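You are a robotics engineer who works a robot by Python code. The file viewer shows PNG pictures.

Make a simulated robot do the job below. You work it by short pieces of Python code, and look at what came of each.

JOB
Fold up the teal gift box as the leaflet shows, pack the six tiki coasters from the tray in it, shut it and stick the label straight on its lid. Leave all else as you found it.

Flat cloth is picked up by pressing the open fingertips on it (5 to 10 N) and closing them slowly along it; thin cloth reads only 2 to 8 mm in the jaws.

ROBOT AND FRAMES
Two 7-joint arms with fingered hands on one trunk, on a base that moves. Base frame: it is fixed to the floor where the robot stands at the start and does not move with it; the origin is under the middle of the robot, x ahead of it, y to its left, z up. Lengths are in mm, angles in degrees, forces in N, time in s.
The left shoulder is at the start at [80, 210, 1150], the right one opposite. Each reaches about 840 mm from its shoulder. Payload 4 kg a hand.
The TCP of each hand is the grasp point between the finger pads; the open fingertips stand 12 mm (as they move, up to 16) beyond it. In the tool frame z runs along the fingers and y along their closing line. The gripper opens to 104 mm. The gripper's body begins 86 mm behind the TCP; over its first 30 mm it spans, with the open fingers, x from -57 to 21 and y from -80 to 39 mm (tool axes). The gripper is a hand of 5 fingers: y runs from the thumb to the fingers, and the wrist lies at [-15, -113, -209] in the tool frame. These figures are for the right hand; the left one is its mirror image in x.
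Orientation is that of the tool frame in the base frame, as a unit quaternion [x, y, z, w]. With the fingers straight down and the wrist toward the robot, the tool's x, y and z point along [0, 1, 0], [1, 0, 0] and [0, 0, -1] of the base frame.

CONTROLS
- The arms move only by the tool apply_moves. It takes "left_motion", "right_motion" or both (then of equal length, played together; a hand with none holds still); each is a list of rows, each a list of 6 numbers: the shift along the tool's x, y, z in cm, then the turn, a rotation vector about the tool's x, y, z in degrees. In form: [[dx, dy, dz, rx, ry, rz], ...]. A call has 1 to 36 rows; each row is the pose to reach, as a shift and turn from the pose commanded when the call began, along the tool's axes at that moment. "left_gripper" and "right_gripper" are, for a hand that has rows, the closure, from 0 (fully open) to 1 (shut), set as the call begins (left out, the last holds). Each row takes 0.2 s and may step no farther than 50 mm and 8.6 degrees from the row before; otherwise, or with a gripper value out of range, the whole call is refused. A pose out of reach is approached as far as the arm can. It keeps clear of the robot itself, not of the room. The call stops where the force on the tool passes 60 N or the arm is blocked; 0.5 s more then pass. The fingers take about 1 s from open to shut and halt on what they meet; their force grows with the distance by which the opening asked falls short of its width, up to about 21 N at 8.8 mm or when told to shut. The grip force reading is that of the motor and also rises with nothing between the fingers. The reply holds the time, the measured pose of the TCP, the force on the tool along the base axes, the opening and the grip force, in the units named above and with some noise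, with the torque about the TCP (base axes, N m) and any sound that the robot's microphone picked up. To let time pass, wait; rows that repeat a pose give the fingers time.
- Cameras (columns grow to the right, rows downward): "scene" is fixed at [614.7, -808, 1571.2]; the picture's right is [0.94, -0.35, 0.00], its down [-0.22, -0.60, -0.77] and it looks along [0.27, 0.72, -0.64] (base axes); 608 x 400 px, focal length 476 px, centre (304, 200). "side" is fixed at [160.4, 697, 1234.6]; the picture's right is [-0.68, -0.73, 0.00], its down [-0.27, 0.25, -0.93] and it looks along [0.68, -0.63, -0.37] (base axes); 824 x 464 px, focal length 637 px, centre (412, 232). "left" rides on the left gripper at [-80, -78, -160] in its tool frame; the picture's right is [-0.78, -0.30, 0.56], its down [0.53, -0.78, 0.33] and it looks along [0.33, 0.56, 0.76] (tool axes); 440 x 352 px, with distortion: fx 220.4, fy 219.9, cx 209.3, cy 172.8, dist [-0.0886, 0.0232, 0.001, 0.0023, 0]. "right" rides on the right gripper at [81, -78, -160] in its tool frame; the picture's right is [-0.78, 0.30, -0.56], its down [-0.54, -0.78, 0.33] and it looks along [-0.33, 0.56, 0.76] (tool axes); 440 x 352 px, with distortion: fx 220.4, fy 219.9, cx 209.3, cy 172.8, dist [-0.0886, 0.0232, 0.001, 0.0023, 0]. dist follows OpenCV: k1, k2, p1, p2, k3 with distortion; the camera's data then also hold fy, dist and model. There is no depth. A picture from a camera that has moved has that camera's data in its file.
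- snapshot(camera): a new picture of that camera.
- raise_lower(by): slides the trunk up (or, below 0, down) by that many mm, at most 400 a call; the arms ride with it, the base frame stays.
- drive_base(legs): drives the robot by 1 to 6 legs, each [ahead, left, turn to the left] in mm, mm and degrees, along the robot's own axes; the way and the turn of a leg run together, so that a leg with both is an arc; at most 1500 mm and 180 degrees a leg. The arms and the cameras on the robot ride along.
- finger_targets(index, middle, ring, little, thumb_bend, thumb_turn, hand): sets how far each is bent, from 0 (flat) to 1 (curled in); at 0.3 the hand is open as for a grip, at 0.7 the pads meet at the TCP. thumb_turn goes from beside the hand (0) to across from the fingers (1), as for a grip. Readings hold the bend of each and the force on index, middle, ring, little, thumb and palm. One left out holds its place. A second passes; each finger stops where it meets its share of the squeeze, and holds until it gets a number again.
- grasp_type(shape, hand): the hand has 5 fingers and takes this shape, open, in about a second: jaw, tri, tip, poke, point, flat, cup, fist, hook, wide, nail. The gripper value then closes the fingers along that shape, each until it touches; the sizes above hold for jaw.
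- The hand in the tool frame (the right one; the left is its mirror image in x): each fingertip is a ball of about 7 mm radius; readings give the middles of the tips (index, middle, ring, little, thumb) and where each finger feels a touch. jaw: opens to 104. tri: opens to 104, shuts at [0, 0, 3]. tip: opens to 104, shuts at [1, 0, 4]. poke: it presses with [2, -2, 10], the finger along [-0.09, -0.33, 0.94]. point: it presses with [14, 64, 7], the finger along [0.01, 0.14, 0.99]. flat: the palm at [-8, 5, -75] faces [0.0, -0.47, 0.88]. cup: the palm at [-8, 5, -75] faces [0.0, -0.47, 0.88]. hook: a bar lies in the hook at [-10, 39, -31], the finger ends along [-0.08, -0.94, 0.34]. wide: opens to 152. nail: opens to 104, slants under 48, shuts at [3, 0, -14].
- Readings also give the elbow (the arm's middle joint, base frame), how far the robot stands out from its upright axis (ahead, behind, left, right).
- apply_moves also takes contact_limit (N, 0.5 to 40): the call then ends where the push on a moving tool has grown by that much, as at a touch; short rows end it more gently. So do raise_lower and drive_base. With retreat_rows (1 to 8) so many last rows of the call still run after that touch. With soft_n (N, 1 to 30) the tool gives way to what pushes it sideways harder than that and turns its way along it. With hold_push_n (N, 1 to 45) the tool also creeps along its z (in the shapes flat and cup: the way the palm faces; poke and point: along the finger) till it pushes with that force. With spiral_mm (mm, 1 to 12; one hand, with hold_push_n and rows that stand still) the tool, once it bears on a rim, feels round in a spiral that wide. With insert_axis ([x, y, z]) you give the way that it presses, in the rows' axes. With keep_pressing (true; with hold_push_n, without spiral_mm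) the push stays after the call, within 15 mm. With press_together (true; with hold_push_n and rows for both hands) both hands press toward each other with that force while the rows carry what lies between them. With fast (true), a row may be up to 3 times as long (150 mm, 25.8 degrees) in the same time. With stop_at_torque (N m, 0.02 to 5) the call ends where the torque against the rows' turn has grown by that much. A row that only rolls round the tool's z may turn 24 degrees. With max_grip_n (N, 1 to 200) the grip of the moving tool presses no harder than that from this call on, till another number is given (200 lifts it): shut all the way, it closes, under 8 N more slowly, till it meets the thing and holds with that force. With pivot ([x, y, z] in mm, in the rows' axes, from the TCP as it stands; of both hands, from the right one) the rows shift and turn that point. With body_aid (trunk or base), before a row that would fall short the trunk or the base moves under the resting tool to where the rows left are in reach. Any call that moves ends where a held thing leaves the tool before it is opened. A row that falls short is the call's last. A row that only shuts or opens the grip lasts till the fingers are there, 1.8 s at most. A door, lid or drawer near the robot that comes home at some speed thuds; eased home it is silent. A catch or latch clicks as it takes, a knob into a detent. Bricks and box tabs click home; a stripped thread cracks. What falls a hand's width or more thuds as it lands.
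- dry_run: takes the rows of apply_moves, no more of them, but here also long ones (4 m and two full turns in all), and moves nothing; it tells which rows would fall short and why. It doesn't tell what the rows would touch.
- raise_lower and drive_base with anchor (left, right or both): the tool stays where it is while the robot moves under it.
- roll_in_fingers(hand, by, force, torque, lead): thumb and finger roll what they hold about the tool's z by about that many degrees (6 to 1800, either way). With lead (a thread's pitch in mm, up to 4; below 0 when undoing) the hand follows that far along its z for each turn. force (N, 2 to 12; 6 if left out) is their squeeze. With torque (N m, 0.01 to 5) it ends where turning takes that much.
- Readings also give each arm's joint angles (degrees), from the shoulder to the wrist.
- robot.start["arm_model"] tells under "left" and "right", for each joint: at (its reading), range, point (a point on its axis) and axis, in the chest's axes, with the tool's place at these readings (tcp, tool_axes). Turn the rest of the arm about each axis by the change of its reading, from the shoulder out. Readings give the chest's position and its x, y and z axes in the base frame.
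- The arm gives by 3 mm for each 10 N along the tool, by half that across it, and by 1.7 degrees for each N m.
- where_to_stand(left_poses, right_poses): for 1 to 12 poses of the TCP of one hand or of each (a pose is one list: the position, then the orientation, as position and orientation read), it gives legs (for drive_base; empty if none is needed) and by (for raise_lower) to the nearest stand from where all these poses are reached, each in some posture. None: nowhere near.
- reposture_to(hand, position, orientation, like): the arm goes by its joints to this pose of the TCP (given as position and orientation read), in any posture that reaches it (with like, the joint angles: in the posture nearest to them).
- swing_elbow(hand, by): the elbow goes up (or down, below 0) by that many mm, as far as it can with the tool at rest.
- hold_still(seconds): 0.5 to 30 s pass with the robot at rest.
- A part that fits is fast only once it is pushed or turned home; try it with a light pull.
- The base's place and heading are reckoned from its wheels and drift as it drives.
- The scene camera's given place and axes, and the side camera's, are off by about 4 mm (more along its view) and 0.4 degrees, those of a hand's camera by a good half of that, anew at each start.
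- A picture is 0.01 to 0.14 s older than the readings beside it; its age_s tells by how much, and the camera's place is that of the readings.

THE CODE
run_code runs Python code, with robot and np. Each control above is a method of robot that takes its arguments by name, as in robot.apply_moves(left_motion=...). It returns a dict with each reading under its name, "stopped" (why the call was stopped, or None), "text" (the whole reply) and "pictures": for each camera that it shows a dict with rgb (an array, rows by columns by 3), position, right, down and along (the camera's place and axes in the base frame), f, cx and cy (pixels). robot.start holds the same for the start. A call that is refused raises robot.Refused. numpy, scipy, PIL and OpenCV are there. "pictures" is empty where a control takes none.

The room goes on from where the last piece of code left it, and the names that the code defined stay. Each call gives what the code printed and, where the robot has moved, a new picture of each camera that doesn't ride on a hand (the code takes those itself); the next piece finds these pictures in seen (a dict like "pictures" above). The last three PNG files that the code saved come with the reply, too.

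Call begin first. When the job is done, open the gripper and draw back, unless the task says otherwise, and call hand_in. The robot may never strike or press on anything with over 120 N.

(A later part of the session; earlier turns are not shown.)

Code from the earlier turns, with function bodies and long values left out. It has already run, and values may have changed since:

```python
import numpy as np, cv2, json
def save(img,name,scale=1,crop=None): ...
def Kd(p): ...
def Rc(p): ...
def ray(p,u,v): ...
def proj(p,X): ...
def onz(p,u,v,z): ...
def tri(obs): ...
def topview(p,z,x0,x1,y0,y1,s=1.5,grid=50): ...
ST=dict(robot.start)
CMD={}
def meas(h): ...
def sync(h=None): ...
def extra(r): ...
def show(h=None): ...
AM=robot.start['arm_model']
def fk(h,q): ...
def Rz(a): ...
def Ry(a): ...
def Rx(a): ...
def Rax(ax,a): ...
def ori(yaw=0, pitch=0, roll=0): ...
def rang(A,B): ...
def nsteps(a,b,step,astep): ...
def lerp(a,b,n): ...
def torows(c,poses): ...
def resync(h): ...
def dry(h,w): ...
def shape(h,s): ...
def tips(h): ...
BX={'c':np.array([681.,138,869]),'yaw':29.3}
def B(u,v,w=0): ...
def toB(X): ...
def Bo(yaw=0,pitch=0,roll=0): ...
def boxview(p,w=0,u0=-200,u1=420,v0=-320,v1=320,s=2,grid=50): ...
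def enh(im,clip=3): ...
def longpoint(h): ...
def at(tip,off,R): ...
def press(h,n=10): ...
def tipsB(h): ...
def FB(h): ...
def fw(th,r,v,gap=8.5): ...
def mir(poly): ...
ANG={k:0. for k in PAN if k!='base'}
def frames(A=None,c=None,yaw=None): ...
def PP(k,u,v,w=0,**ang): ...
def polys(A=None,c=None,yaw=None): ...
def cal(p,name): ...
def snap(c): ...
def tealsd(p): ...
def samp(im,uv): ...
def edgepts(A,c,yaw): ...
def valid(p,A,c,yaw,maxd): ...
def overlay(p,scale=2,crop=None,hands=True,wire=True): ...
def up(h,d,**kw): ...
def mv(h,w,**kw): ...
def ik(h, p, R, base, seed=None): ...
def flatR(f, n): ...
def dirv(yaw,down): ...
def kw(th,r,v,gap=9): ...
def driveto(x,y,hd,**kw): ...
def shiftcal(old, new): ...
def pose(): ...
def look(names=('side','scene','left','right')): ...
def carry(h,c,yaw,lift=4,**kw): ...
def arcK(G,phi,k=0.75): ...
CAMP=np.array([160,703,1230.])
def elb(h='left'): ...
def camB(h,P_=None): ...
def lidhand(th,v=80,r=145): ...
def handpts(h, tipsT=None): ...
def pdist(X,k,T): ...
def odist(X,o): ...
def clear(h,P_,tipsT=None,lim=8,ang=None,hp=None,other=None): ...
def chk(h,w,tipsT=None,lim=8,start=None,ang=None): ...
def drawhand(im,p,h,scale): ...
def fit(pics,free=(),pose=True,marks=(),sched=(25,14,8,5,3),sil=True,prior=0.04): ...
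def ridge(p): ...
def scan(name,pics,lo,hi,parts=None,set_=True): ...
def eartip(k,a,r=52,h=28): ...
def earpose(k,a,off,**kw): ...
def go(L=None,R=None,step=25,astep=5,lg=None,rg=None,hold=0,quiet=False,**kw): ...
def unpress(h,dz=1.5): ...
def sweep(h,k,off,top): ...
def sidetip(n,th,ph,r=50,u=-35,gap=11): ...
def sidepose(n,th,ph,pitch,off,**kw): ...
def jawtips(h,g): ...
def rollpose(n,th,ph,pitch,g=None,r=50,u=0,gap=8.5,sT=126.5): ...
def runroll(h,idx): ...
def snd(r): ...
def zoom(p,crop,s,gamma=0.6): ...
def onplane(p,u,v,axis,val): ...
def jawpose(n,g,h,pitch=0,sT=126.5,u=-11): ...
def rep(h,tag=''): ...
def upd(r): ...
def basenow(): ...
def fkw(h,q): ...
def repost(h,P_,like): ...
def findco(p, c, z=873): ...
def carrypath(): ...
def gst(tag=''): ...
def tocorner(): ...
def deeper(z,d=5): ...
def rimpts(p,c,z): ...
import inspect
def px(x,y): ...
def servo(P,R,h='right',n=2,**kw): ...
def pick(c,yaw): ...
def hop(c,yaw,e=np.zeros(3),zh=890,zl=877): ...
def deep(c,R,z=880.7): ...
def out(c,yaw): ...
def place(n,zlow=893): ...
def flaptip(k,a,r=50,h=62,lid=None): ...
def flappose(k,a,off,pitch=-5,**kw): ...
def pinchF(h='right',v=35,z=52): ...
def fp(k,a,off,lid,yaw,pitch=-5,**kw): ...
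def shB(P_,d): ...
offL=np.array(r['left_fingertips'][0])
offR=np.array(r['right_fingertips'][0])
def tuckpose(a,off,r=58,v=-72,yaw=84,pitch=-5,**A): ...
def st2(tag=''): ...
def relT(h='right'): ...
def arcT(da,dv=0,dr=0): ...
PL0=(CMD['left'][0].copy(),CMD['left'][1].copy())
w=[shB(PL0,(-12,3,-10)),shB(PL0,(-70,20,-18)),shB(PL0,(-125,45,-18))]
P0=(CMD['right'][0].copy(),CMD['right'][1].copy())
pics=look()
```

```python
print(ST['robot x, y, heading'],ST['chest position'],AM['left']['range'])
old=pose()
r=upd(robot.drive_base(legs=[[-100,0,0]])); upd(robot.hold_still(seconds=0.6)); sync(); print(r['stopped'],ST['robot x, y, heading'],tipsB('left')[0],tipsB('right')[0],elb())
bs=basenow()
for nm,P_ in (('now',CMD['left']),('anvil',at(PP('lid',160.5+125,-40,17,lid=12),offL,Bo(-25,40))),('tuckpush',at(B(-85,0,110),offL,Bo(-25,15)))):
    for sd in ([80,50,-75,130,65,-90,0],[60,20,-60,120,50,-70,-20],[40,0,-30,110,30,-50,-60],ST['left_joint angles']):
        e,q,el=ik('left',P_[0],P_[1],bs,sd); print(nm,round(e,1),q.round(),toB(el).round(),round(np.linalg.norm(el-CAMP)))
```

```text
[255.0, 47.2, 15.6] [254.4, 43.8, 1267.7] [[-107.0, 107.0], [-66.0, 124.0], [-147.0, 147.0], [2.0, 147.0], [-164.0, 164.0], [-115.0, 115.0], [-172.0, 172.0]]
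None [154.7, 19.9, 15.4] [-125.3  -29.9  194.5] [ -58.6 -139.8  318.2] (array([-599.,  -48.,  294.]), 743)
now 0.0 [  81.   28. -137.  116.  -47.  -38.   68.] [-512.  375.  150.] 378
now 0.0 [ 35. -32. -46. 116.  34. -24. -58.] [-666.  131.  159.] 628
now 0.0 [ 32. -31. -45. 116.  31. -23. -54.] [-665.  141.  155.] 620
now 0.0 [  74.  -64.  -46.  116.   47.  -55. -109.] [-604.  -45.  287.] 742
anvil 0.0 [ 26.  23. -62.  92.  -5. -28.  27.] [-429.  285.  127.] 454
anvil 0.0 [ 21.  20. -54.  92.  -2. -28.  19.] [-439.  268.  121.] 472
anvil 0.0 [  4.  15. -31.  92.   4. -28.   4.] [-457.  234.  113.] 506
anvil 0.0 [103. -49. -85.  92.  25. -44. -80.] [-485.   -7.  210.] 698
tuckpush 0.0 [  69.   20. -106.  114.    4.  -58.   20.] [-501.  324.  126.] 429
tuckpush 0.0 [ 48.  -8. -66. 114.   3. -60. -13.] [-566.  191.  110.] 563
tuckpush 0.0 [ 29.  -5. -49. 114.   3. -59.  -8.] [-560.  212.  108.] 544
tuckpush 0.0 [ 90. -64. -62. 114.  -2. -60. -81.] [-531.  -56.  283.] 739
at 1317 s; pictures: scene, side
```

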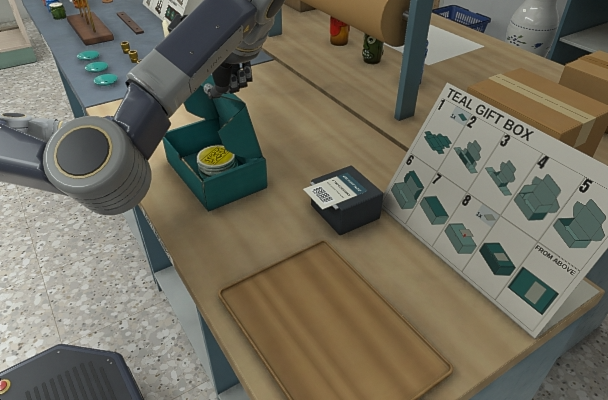

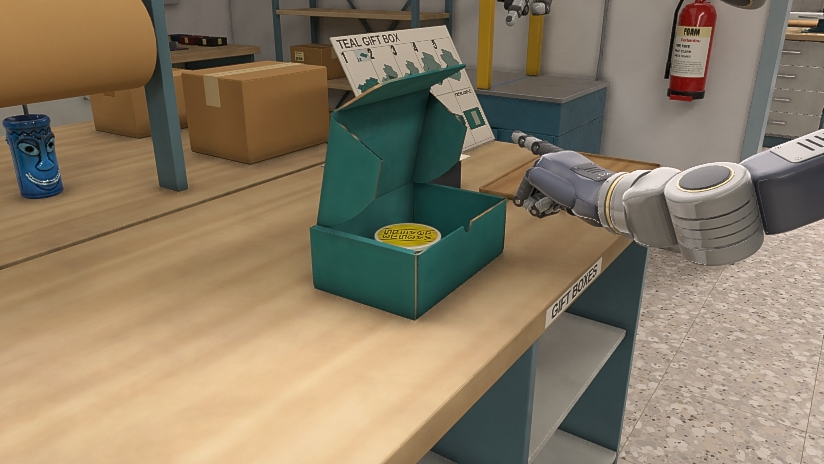

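```python
Pt=shB(CMD['left'],(15,60,35)); print(dry('left',Pt).split('\n')[0]); chk('left',Pt,lim=30)
mv('left',Pt,step=15); print(ST['left_joint angles'],elb())
bs=basenow(); q0=np.array(ST['left_joint angles']); tgt=np.array([70,30,-115,112,-30,-35,55.])
sols=[]
for s in np.linspace(0,1,7)[1:]:
    sd=np.array([np.interp(s,[0,.5,1],[q0[j],[35,-15,-50,112,20,-25,-35][j],tgt[j]]) for j in range(7)])
    e,q,el=ik('left',Pt[0],Pt[1],bs,sd); sols.append(q); print(round(e,1),q.round(),toB(el).round())
```

```text
every row is in reach
[75.8, -50.9, -50.9, 123.5, 41.9, -61.5, -87.9] (array([-589.,  -12.,  226.]), 716)
0.0 [ 60. -38. -49. 123.  42. -50. -73.] [-625.   55.  176.]
0.0 [ 44. -28. -42. 123.  39. -41. -59.] [-638.  119.  148.]
0.0 [ 28. -23. -33. 123.  36. -36. -48.] [-640.  162.  136.]
0.0 [ 36. -25. -38. 123.  37. -38. -53.] [-640.  143.  141.]
0.0 [  90.   36. -131.  123.  -27.  -30.   55.] [-537.  405.  171.]
0.0 [  85.   40. -130.  123.  -31.  -33.   62.] [-520.  420.  183.]
at 1319 s; pictures: scene, side
```

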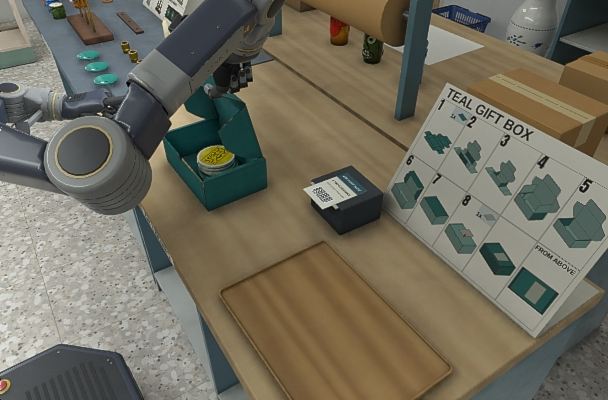

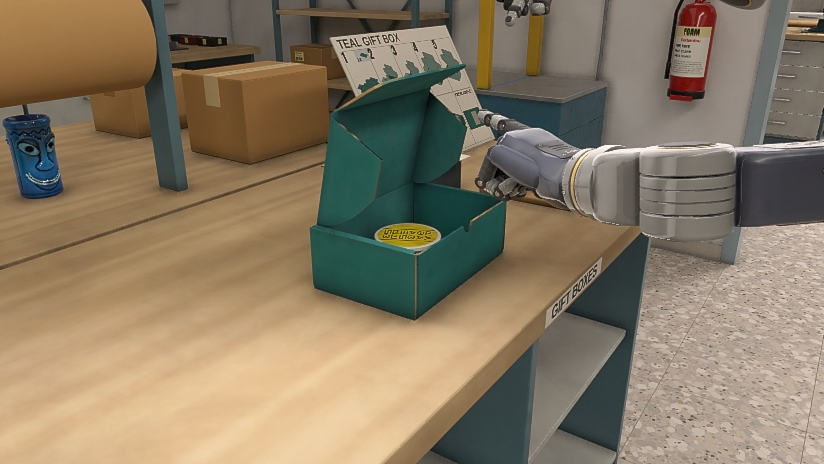

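```python
Pm=at(B(-70,170,235),offL,Bo(-25,40)); Pe=at(B(-50,200,240),offL,Bo(-30,30))
seq=[np.array(ST['left_joint angles']),sols[0],sols[1],sols[3]]
for P_,sd in ((Pm,[35,10,-50,112,15,-25,-15]),(Pe,[45,35,-65,112,20,-40,10])):
    e,q,el=ik('left',P_[0],P_[1],bs,sd); seq.append(q); print(round(e,1),q.round(),toB(el).round(),round(np.linalg.norm(el-CAMP)))
```

```text
0.0 [ 52.  -4. -27. 117.  58. -62. -55.] [-551.  191.  108.] 560
0.0 [ 72.  19. -50. 111.  61. -70. -39.] [-508.  304.  118.] 452
at 1319 s; pictures: none, as the robot has not moved
```

```python
Ps=[Pt,Pt,Pt,Pt,Pm,Pe]
ok=True
for i in range(1,len(seq)):
    worst={};dev=0
    for s in np.linspace(0,1,9):
        t,R_,pts=fkw('left',seq[i-1]*(1-s)+seq[i]*s); dev=max(dev,np.linalg.norm(t-(Ps[i-1][0]*(1-s)+Ps[i][0]*s)))
        for k_,v_ in clear('left',(t,R_),lim=30).items():
            if k_ not in worst or v_[0]<worst[k_][0]: worst[k_]=v_
    print(i,round(dev),worst)
    if any(v_[0]<15 for v_ in worst.values()): ok=False
if ok:
    for i in (1,2,3,4,5):
        try: repost('left',Ps[i],seq[i])
        except robot.Refused as ex: print('refused',ex); break
        if np.abs(np.array(ST['left_joint angles'])-seq[i]).max()>25: print('differs'); break
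```

```text
1 6 {}
2 5 {}
3 1 {}
4 12 {}
5 16 {}
refused it found no way there; nothing moved
at 1319 s; pictures: scene, side
```

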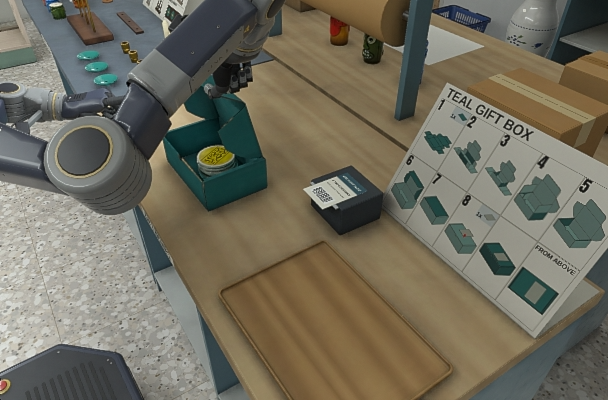

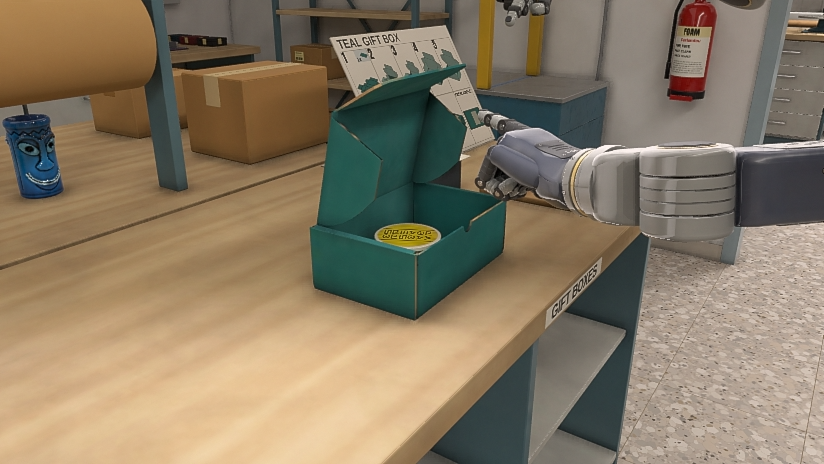

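```python
chk('left',[Pm,Pe],lim=30)
mv('left',[Pm,Pe],step=15); print(ST['left_joint angles'],elb())
bs=basenow(); q0=np.array(ST['left_joint angles'])
if q0[1]<10:
    seq=[q0]
    for s in (.33,.66,1):
        e,q,el=ik('left',Pe[0],Pe[1],bs,q0*(1-s)+np.array([72,19,-50,111,61,-70,-39.])*s); seq.append(q); print(round(e,1),q.round(),toB(el).round())
```

```text
[80.7, 23.4, -61.9, 111.8, 63.5, -65.6, -35.9] (array([-522.,  333.,  126.]), 427)
at 1322 s; pictures: scene, side
```

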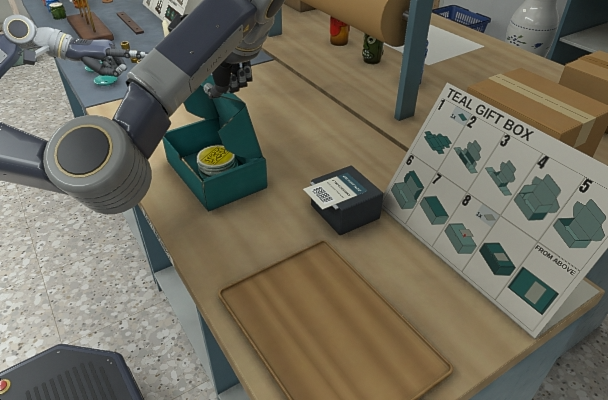

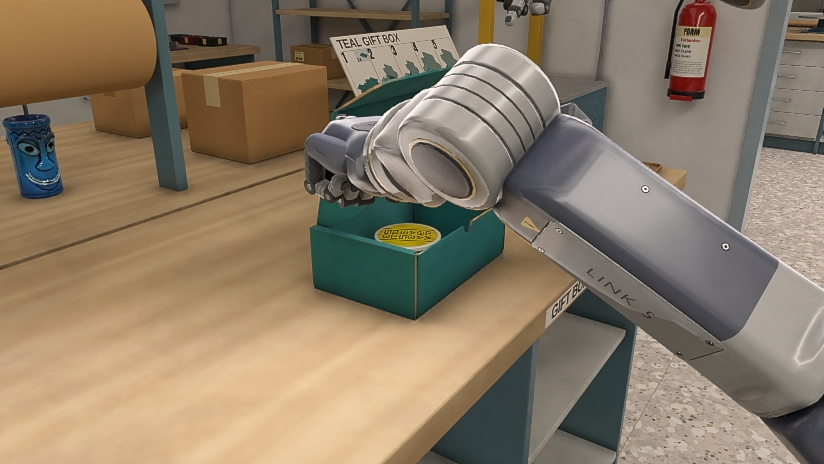

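```python
upd(robot.swing_elbow(hand='left',by=50)); upd(robot.hold_still(seconds=0.6)); sync('left'); print(ST['left_joint angles'],elb())
pics=look(); fit(pics[:2],['K','lid','T'],sched=(8,5,3)); old=pose()
fit([pics[2]],[],sched=(8,5,3)); a_=pose(); BX['c'],BX['yaw']=old[0].copy(),old[1]
fit([pics[3]],[],sched=(8,5,3)); b_=pose(); BX['c'],BX['yaw']=old[0].copy(),old[1]
fit(pics[2:],[],sched=(8,5,3))
save(overlay(pics[2],2),'a.png');save(overlay(pics[3],2),'b.png')
```

```text
[90.9, 40.5, -82.9, 111.9, 71.2, -49.0, -27.7] (array([-546.,  411.,  173.]), 347)
fit c [735.6 158.3 862. ] yaw 14.2 {'K': 89, 'lid': 14, 'T': 46} n [162, 228] rms 0.76
fit c [741.4 157.7 862. ] yaw 13.4 {} n [183] rms 0.85
fit c [737.2 156.1 862. ] yaw 14.0 {} n [197] rms 0.39
fit c [738.8 157.6 862. ] yaw 14.4 {} n [183, 200] rms 1.00
at 1324 s; pictures: scene, side, a.png, b.png
```

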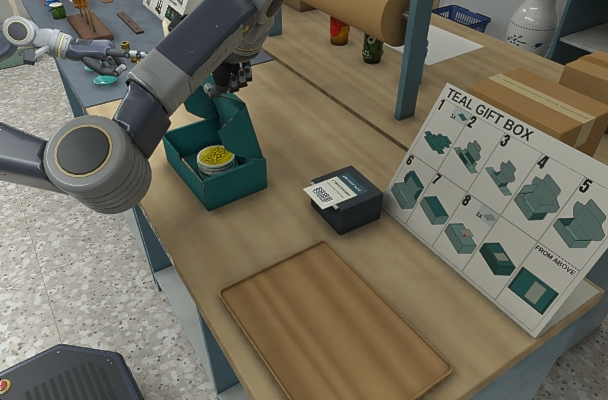

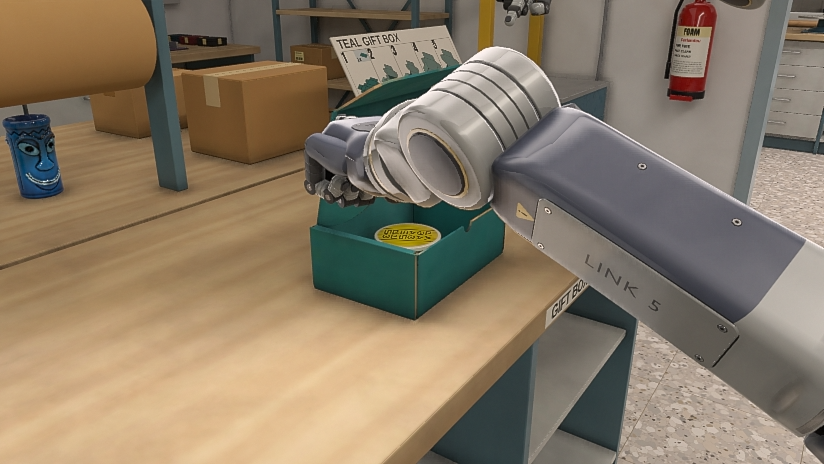

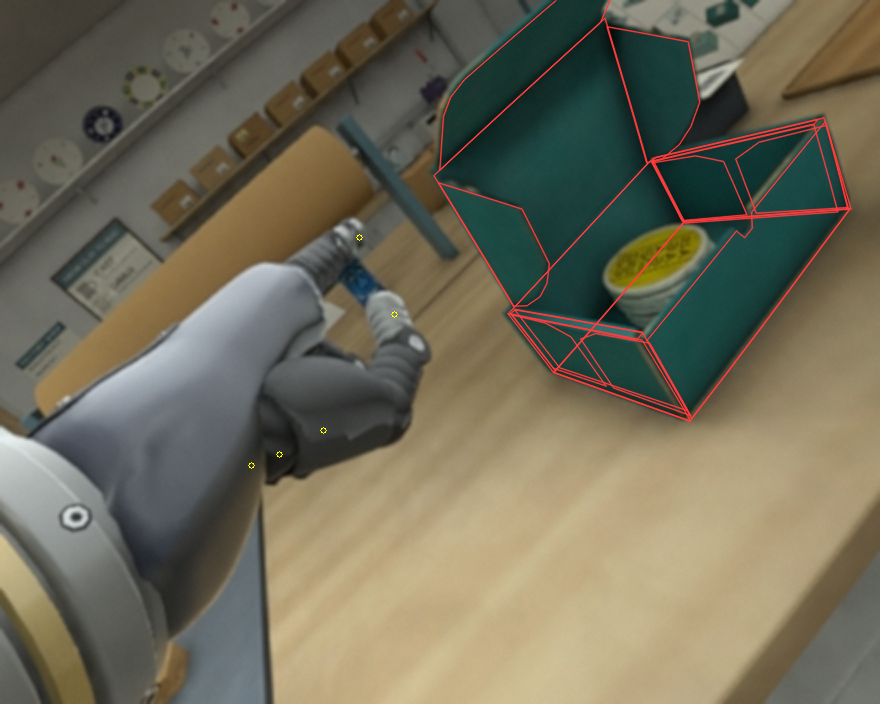

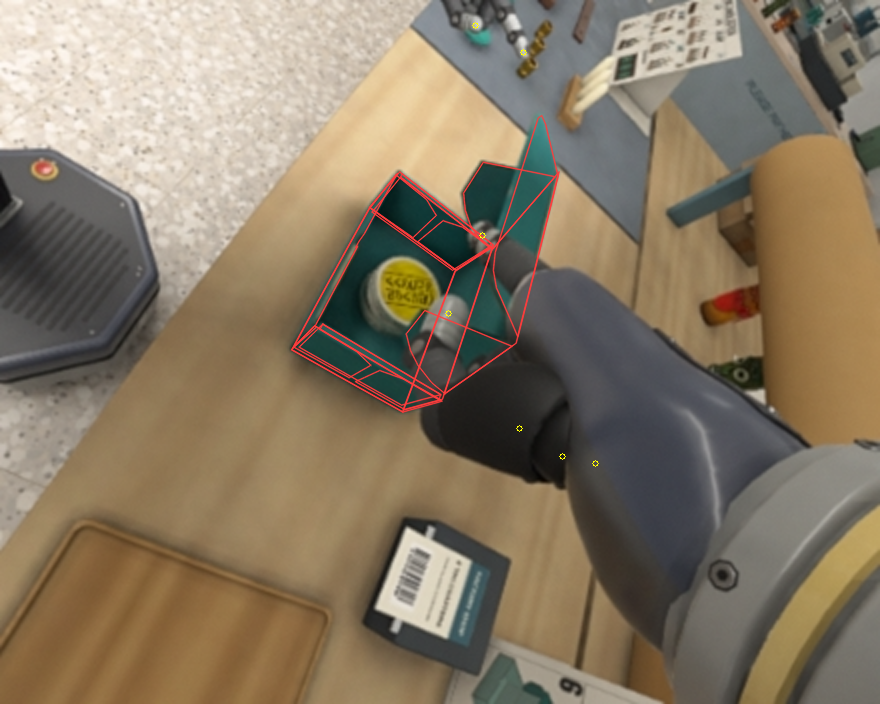

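```python
new=(old[0]+np.array([1.8,-1.2,0]),old[1]); shiftcal(old,new); BX['c'],BX['yaw']=new[0].copy(),new[1]
Pan=at(PP('lid',160.5+122,-35,15),offL,Bo(-30,42))
w=[at(B(-100,60,200),offL,Bo(-30,38)),shB(Pan,(-65,35,-10)),shB(Pan,(-10,3,0))]
chk('left',w,lim=12); print(clear('left',Pan,lim=12,ang={'T':88}))
for x in w:
    mv('left',x,step=15); print(ST['left_joint angles'],elb())
mv('left',Pan,step=3,hold=2)
kwR=dict(r=60,v=-45,yaw=80,pitch=-15)
w=[shB(tuckpose(ANG['T'],offR,**kwR),(10,-30,35)),tuckpose(ANG['T']-8,offR,**kwR)]
chk('right',w+[tuckpose(ANG['T'],offR,**kwR)]); print(dry('right',w+[tuckpose(a,offR,**kwR) for a in (60,90,115)]).split('\n')[0])
mv('right',w,step=15,hold=2); st2()
pics=look(); fit(pics[:2]+[pics[3]],['K','lid','T'],sched=(8,5,3)); print(relT())
save(overlay(pics[0],3,crop=(280,0,620,340)),'a.png');save(overlay(pics[2],2),'c.png')
```

```text
seg 2 {'lid': (12, 'index3')}
{'lid': (2, 'index3')}
[104.9, 30.9, -127.0, 119.2, 27.3, -23.8, -2.9] (array([-583.,  373.,  153.]), 399)
[70.7, 16.2, -97.8, 102.0, 19.4, -20.6, -3.3] (array([-513.,  310.,  119.]), 447)
[34.1, 22.0, -66.4, 91.7, 11.9, -21.4, 8.4] (array([-448.,  298.,  127.]), 444)
  seg 2 {'T': (3, 'index3')}
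every row is in reach
 R [  4.1 -42.4 276. ] [ 0.  -0.2  0.1] 0.0 L [ 37.1 -37.1 201.9] [ 0.  -0.3 -0.1] 0.0
fit c [737.5 156.7 862. ] yaw 14.2 {'K': 90, 'lid': 14, 'T': 46} n [200, 200, 213] rms 0.82
[ 58.2 -42.  -23. ]
at 1334 s; pictures: scene, side, a.png, c.png
```

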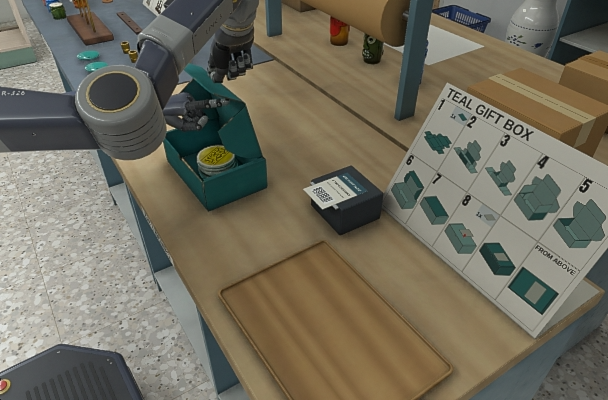

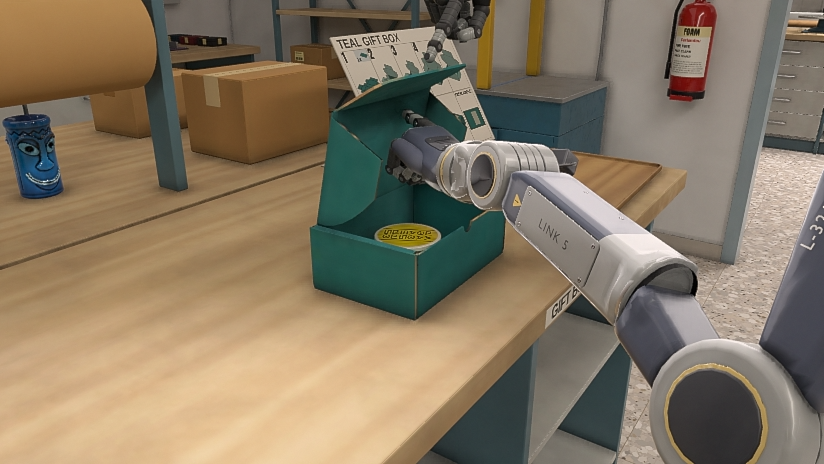

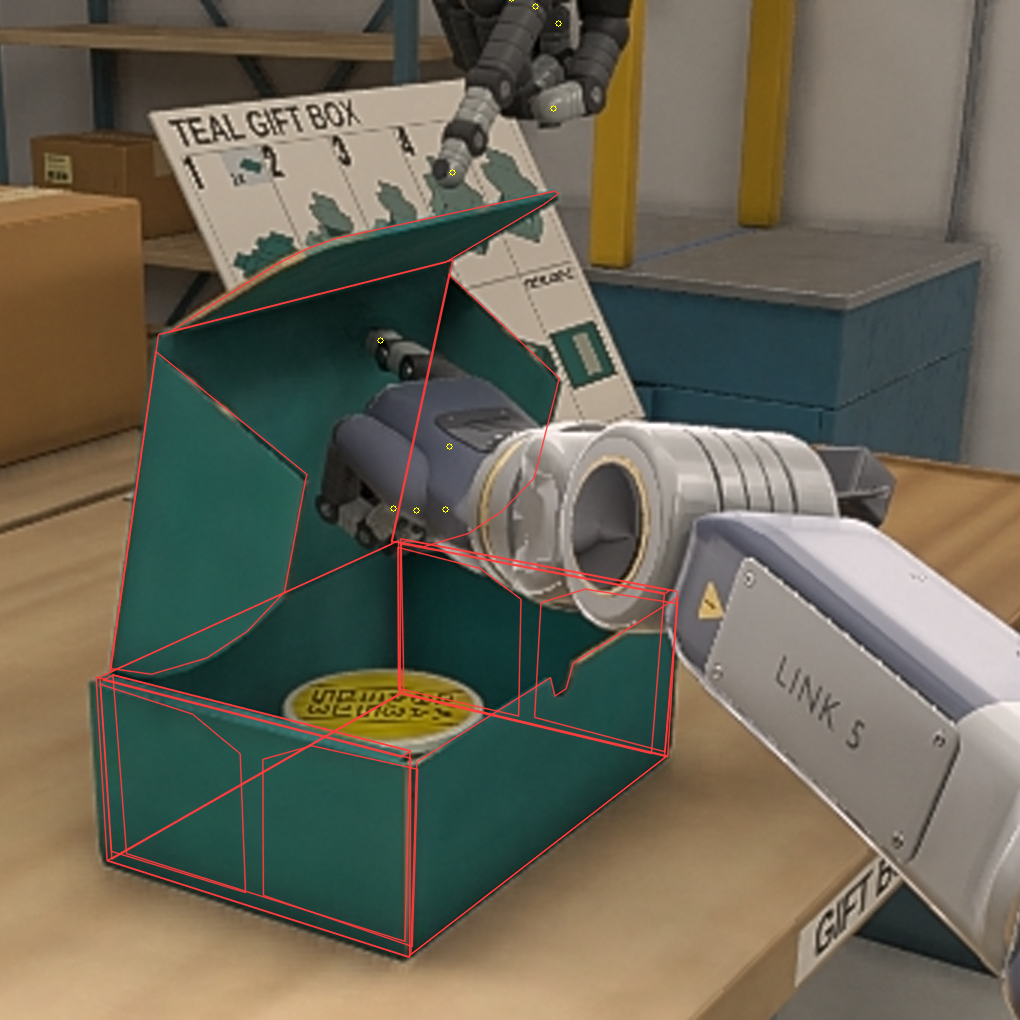

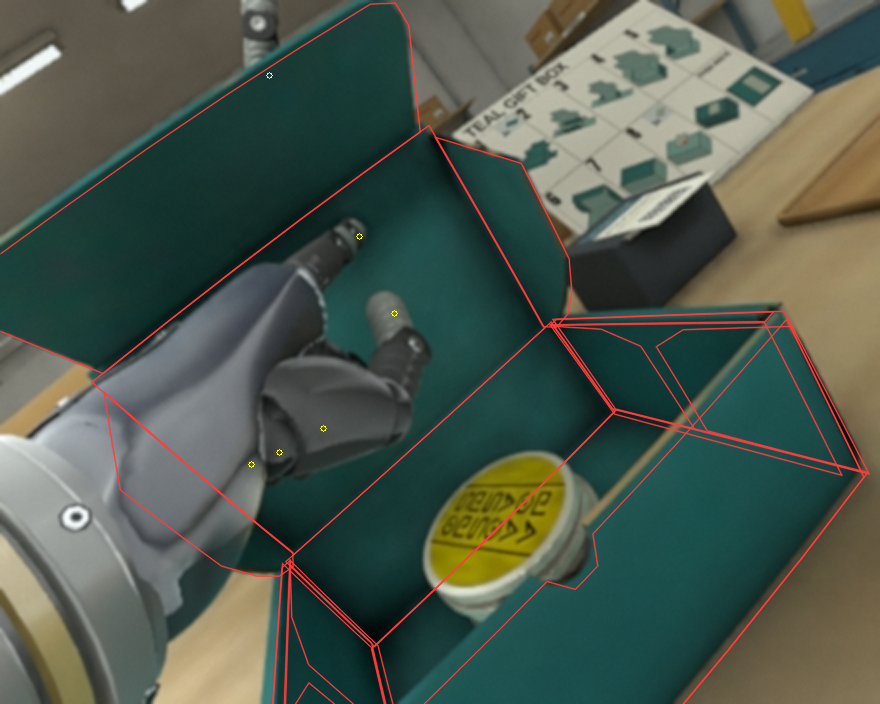

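```python
print([(a,clear('left',Pan,lim=12,ang={'T':a,'lid':17}).get('T')) for a in (90,95,100,105)])
for aa in ((46,58,70),(80,90)):
    r=mv('right',[tuckpose(a,offR,lid=15,**kwR) for a in aa],step=4,astep=3,hold=3); st2(aa[-1])
    pics=look(); ANG.update(T=aa[-1]-6); fit([pics[0],pics[1],pics[3]],['K','lid'],sched=(8,5,3)); scan('T',[pics[0],pics[2]],aa[-1]-25,aa[-1]+10); print(relT())
save(overlay(pics[0],3,crop=(280,0,620,340)),'a.png');save(overlay(pics[2],2),'c.png')
```

```text
[(90, (4, 'palm')), (95, (-2, 'palm')), (100, (-8, 'palm')), (105, (-14, 'palm'))]
70 R [-16.3 -48.9 244.7] [0.3 0.6 1.4] 1.9 L [ 35.2 -36.5 203.3] [-0.9 -0.2 -0.9] 1.6
fit c [737.4 156.7 862. ] yaw 14.2 {'K': 90, 'lid': 15} n [227, 190, 146] rms 0.69
T best 65.0 [('side', 58, 1.0), ('left', 80, 0.3)]
[ 57.1 -48.9  -9.4]
90 R [-23.3 -45.5 226.5] [0.9 0.2 3.1] 3.1 L [ 34.1 -35.7 203.4] [-2.6 -0.  -1.8] 2.8
fit c [737.5 156.2 862. ] yaw 14.2 {'K': 90, 'lid': 16} n [215, 192, 151] rms 0.74
T best 83.0 [('side', 83, 1.9), ('left', 81, 0.5)]
[ 60.1 -45.  -10.2]
at 1340 s; pictures: scene, side, a.png, c.png
```

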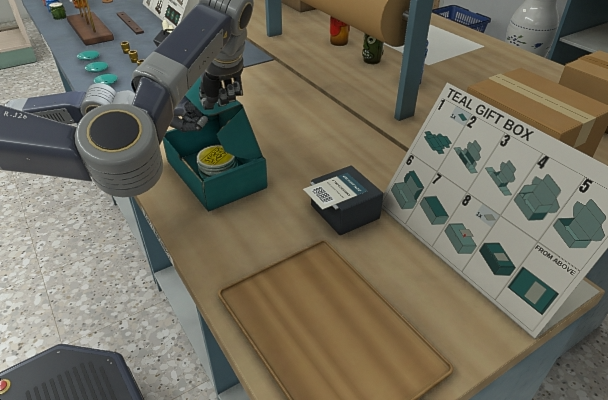

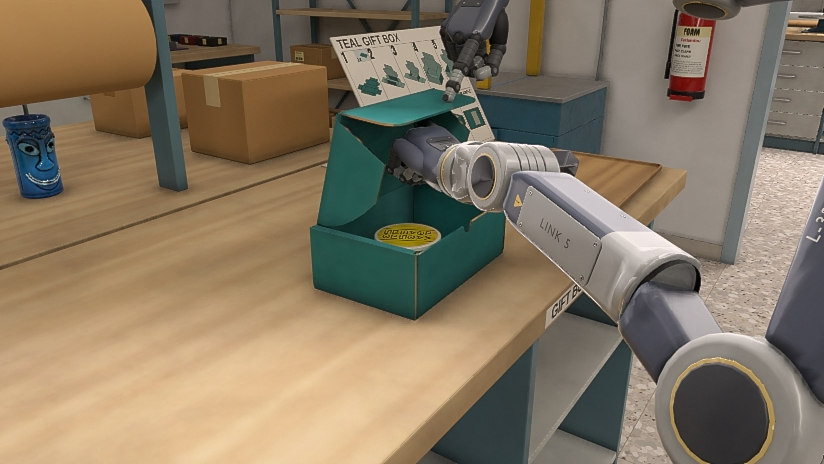

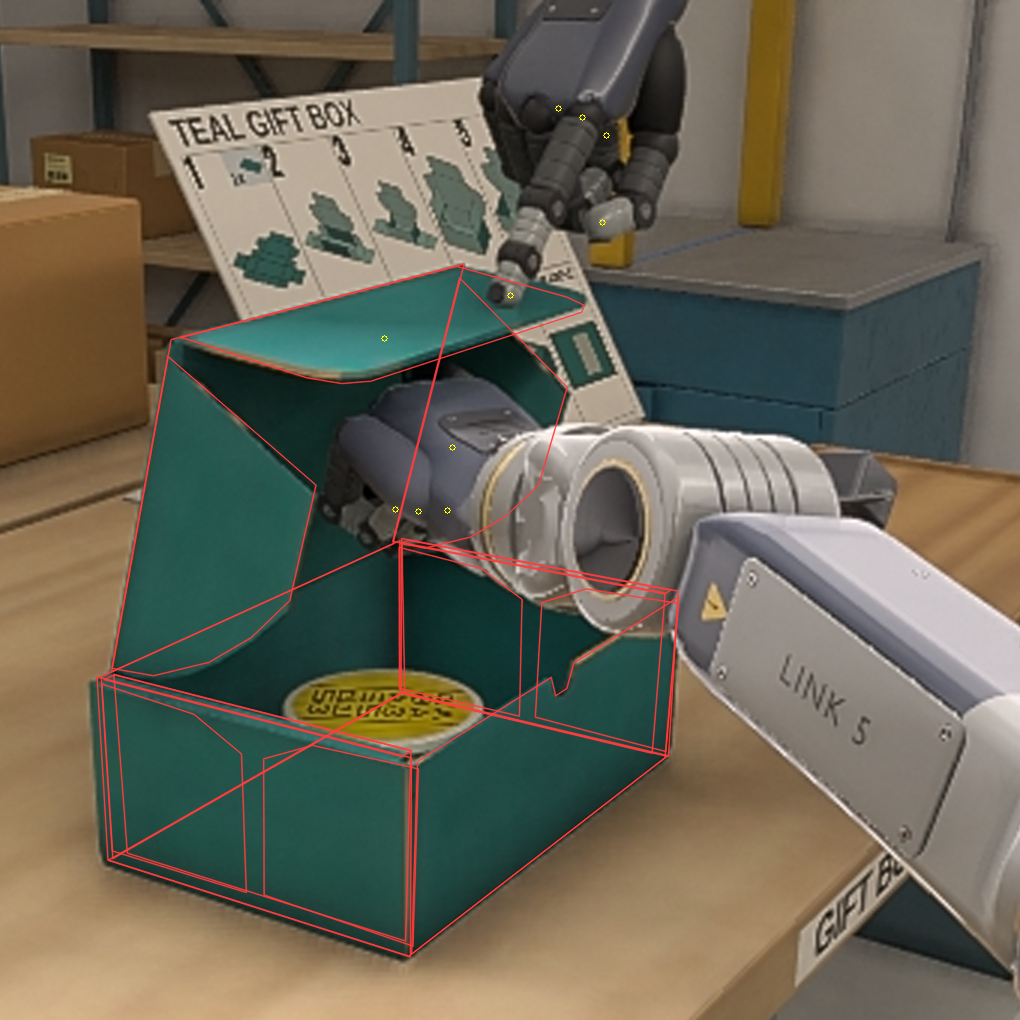

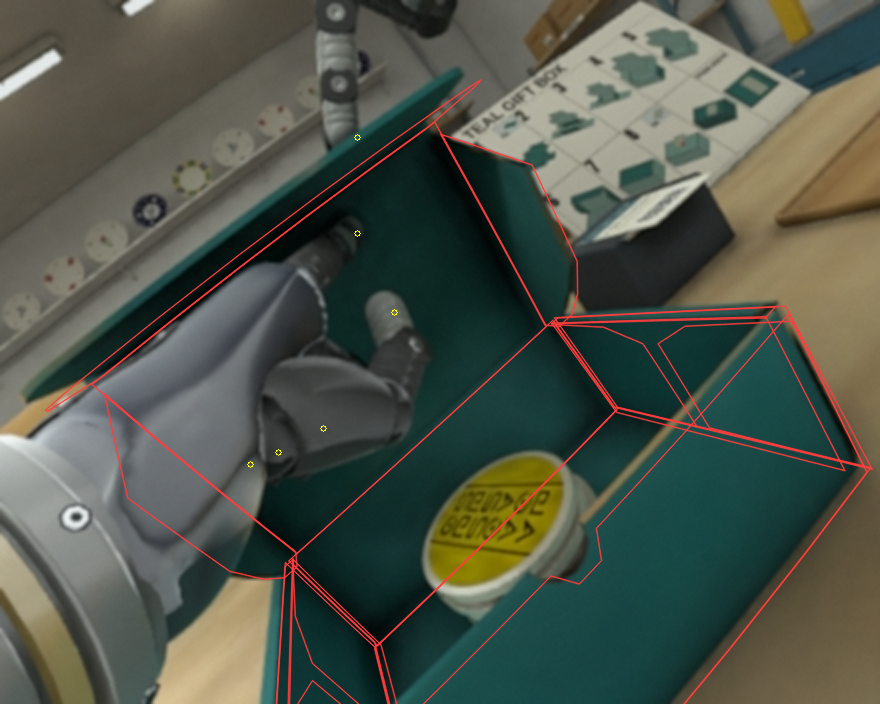

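```python
mv('right',[tuckpose(a,offR,lid=14,**dict(kwR,r=58)) for a in (97,)],step=4,astep=3,hold=2); st2()
Pan2=at(PP('lid',160.5+92,-35,18),offL,Bo(-30,42)); print(clear('left',Pan2,lim=15,ang={'T':110,'lid':17}))
mv('left',[shB(Pan,(-3,0,-5)),Pan2],step=4,hold=2); st2()
pics=look(); fit([pics[0],pics[1],pics[3]],['K','lid'],sched=(8,5,3)); scan('T',[pics[0],pics[2]],70,110); print(relT())
kw2=dict(r=58,v=-42,yaw=70,pitch=-15)
mv('right',[tuckpose(a,offR,lid=14,**kw2) for a in (105,112)],step=4,astep=3,hold=2); st2()
pics=look(); ANG['T']=103; fit([pics[0],pics[1],pics[3]],['K','lid'],sched=(8,5,3)); scan('T',[pics[0],pics[2]],85,125); print(relT())
save(overlay(pics[0],3,crop=(280,0,620,340)),'a.png');save(overlay(pics[2],2),'c.png')
```

```text
R [-15.5 -45.8 220.5] [-0.9  1.2  3.1] 3.3 L [ 33.5 -34.  209.4] [-1.1 -0.1 -0.8] 1.0
{'lid': (3, 'index3'), 'T': (9, 'index1')}
 R [-17.  -40.2 225.1] [-1.2 -1.   2.5] 1.7 L [ 35.  -36.6 167.4] [-0.   0.2 -0. ] 0.1
fit c [737.5 156.1 862. ] yaw 14.4 {'K': 89, 'lid': 18} n [200, 186, 130] rms 1.14
T best 83.0 [('side', 83, 1.8), ('left', 105, 0.2)]
[ 50.4 -40.  -10.3]
 R [ -5.  -42.7 210.8] [-1.8 -0.3  3.2] 2.8 L [ 34.9 -37.1 167.2] [ 0.3 -0.  -0. ] 0.1
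fit c [737.5 157.3 862. ] yaw 14.4 {'K': 90, 'lid': 15} n [200, 168, 143] rms 0.78
T best 103.0 [('side', 103, 1.3), ('left', 89, 0.6)]
[ 46.  -43.9  -7.7]
at 1347 s; pictures: scene, side, a.png, c.png
```

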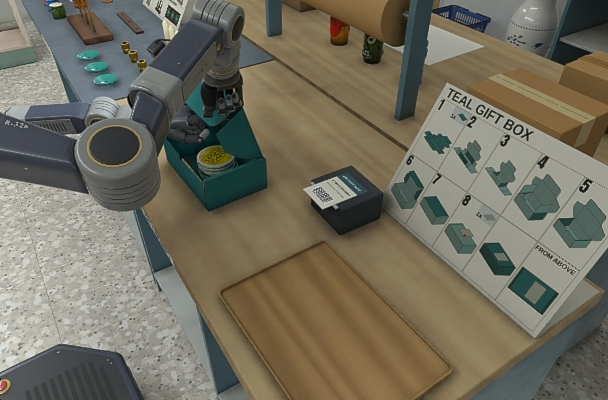

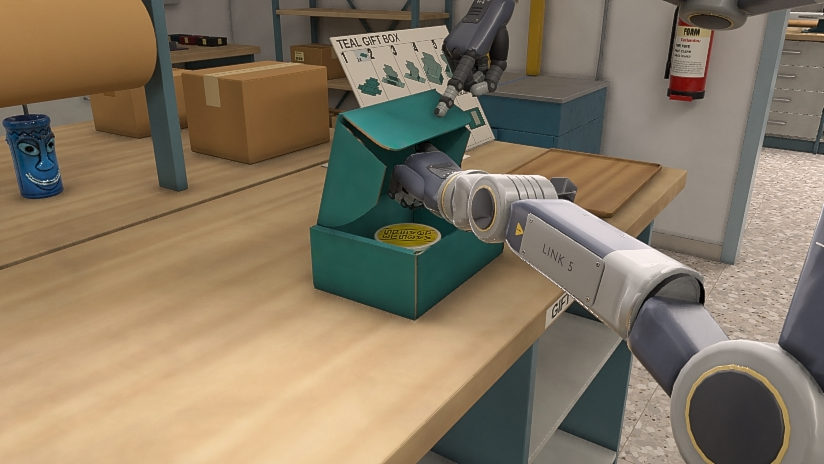

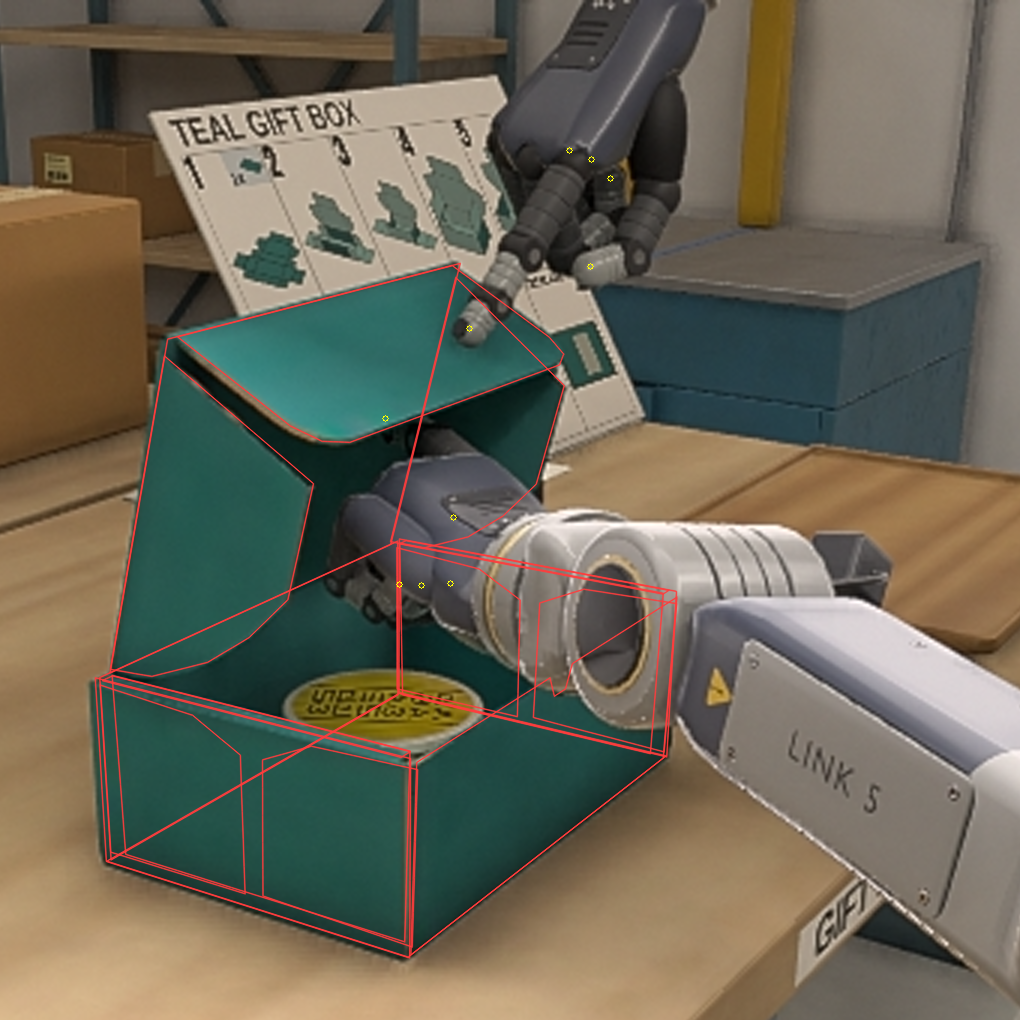

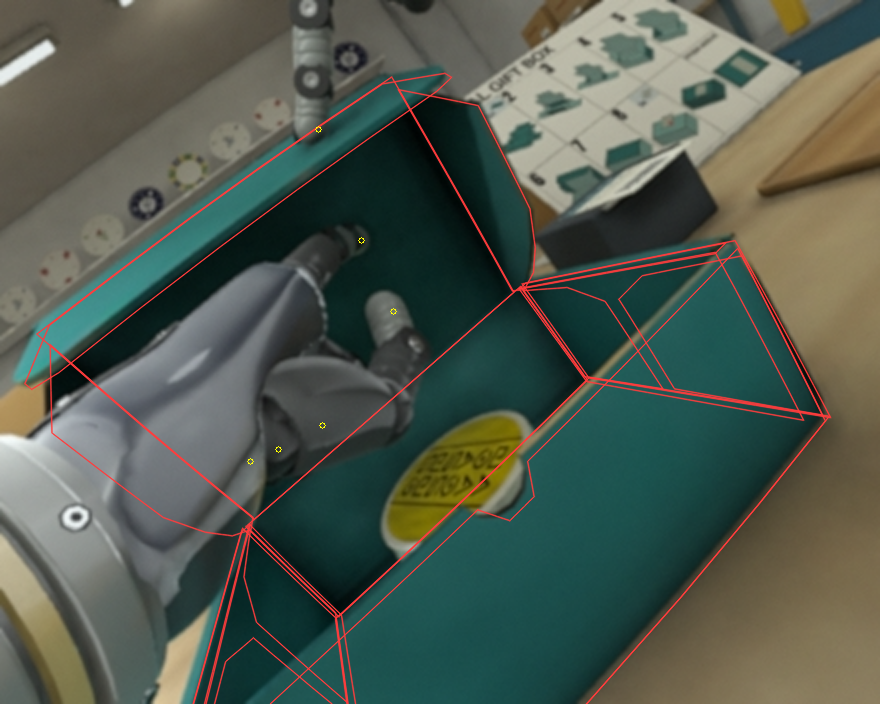

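```python
P0=(CMD['right'][0].copy(),CMD['right'][1].copy())
mv('right',[shB(P0,(-8,0,18)),shB(P0,(-5,0,50)),shB(P0,(20,-40,85))],step=6,hold=2)
w=[shB(Pan2,(-60,30,0)),at(B(-110,70,190),offL,Bo(-32,30))]; chk('left',w,ang={'T':85},lim=10)
for x in w:
    mv('left',x,step=15,hold=1); print(ST['left_joint angles'],elb())
pics=look(); ANG.update(T=80); fit(pics[:2]+[pics[3]],['K','lid'],sched=(8,5,3)); scan('T',pics,60,100)
save(overlay(pics[0],3,crop=(280,0,620,340)),'a.png');save(overlay(pics[2],2),'b.png');save(overlay(pics[3],2),'c.png')
```

```text
[70.4, 15.7, -99.1, 97.4, 18.8, -15.6, -3.5] (array([-512.,  310.,  121.]), 448)
[96.1, 38.9, -119.3, 122.9, 29.0, -32.6, 5.2] (array([-562.,  413.,  180.]), 349)
fit c [737.9 156.7 862. ] yaw 14.2 {'K': 90, 'lid': 13} n [209, 231, 216] rms 0.85
T best 73.0 [('side', 60, 2.4), ('scene', 73, 0.4), ('left', 76, 0.5), ('right', 100, 0.3)]
at 1356 s; pictures: scene, side, a.png, b.png, c.png
```

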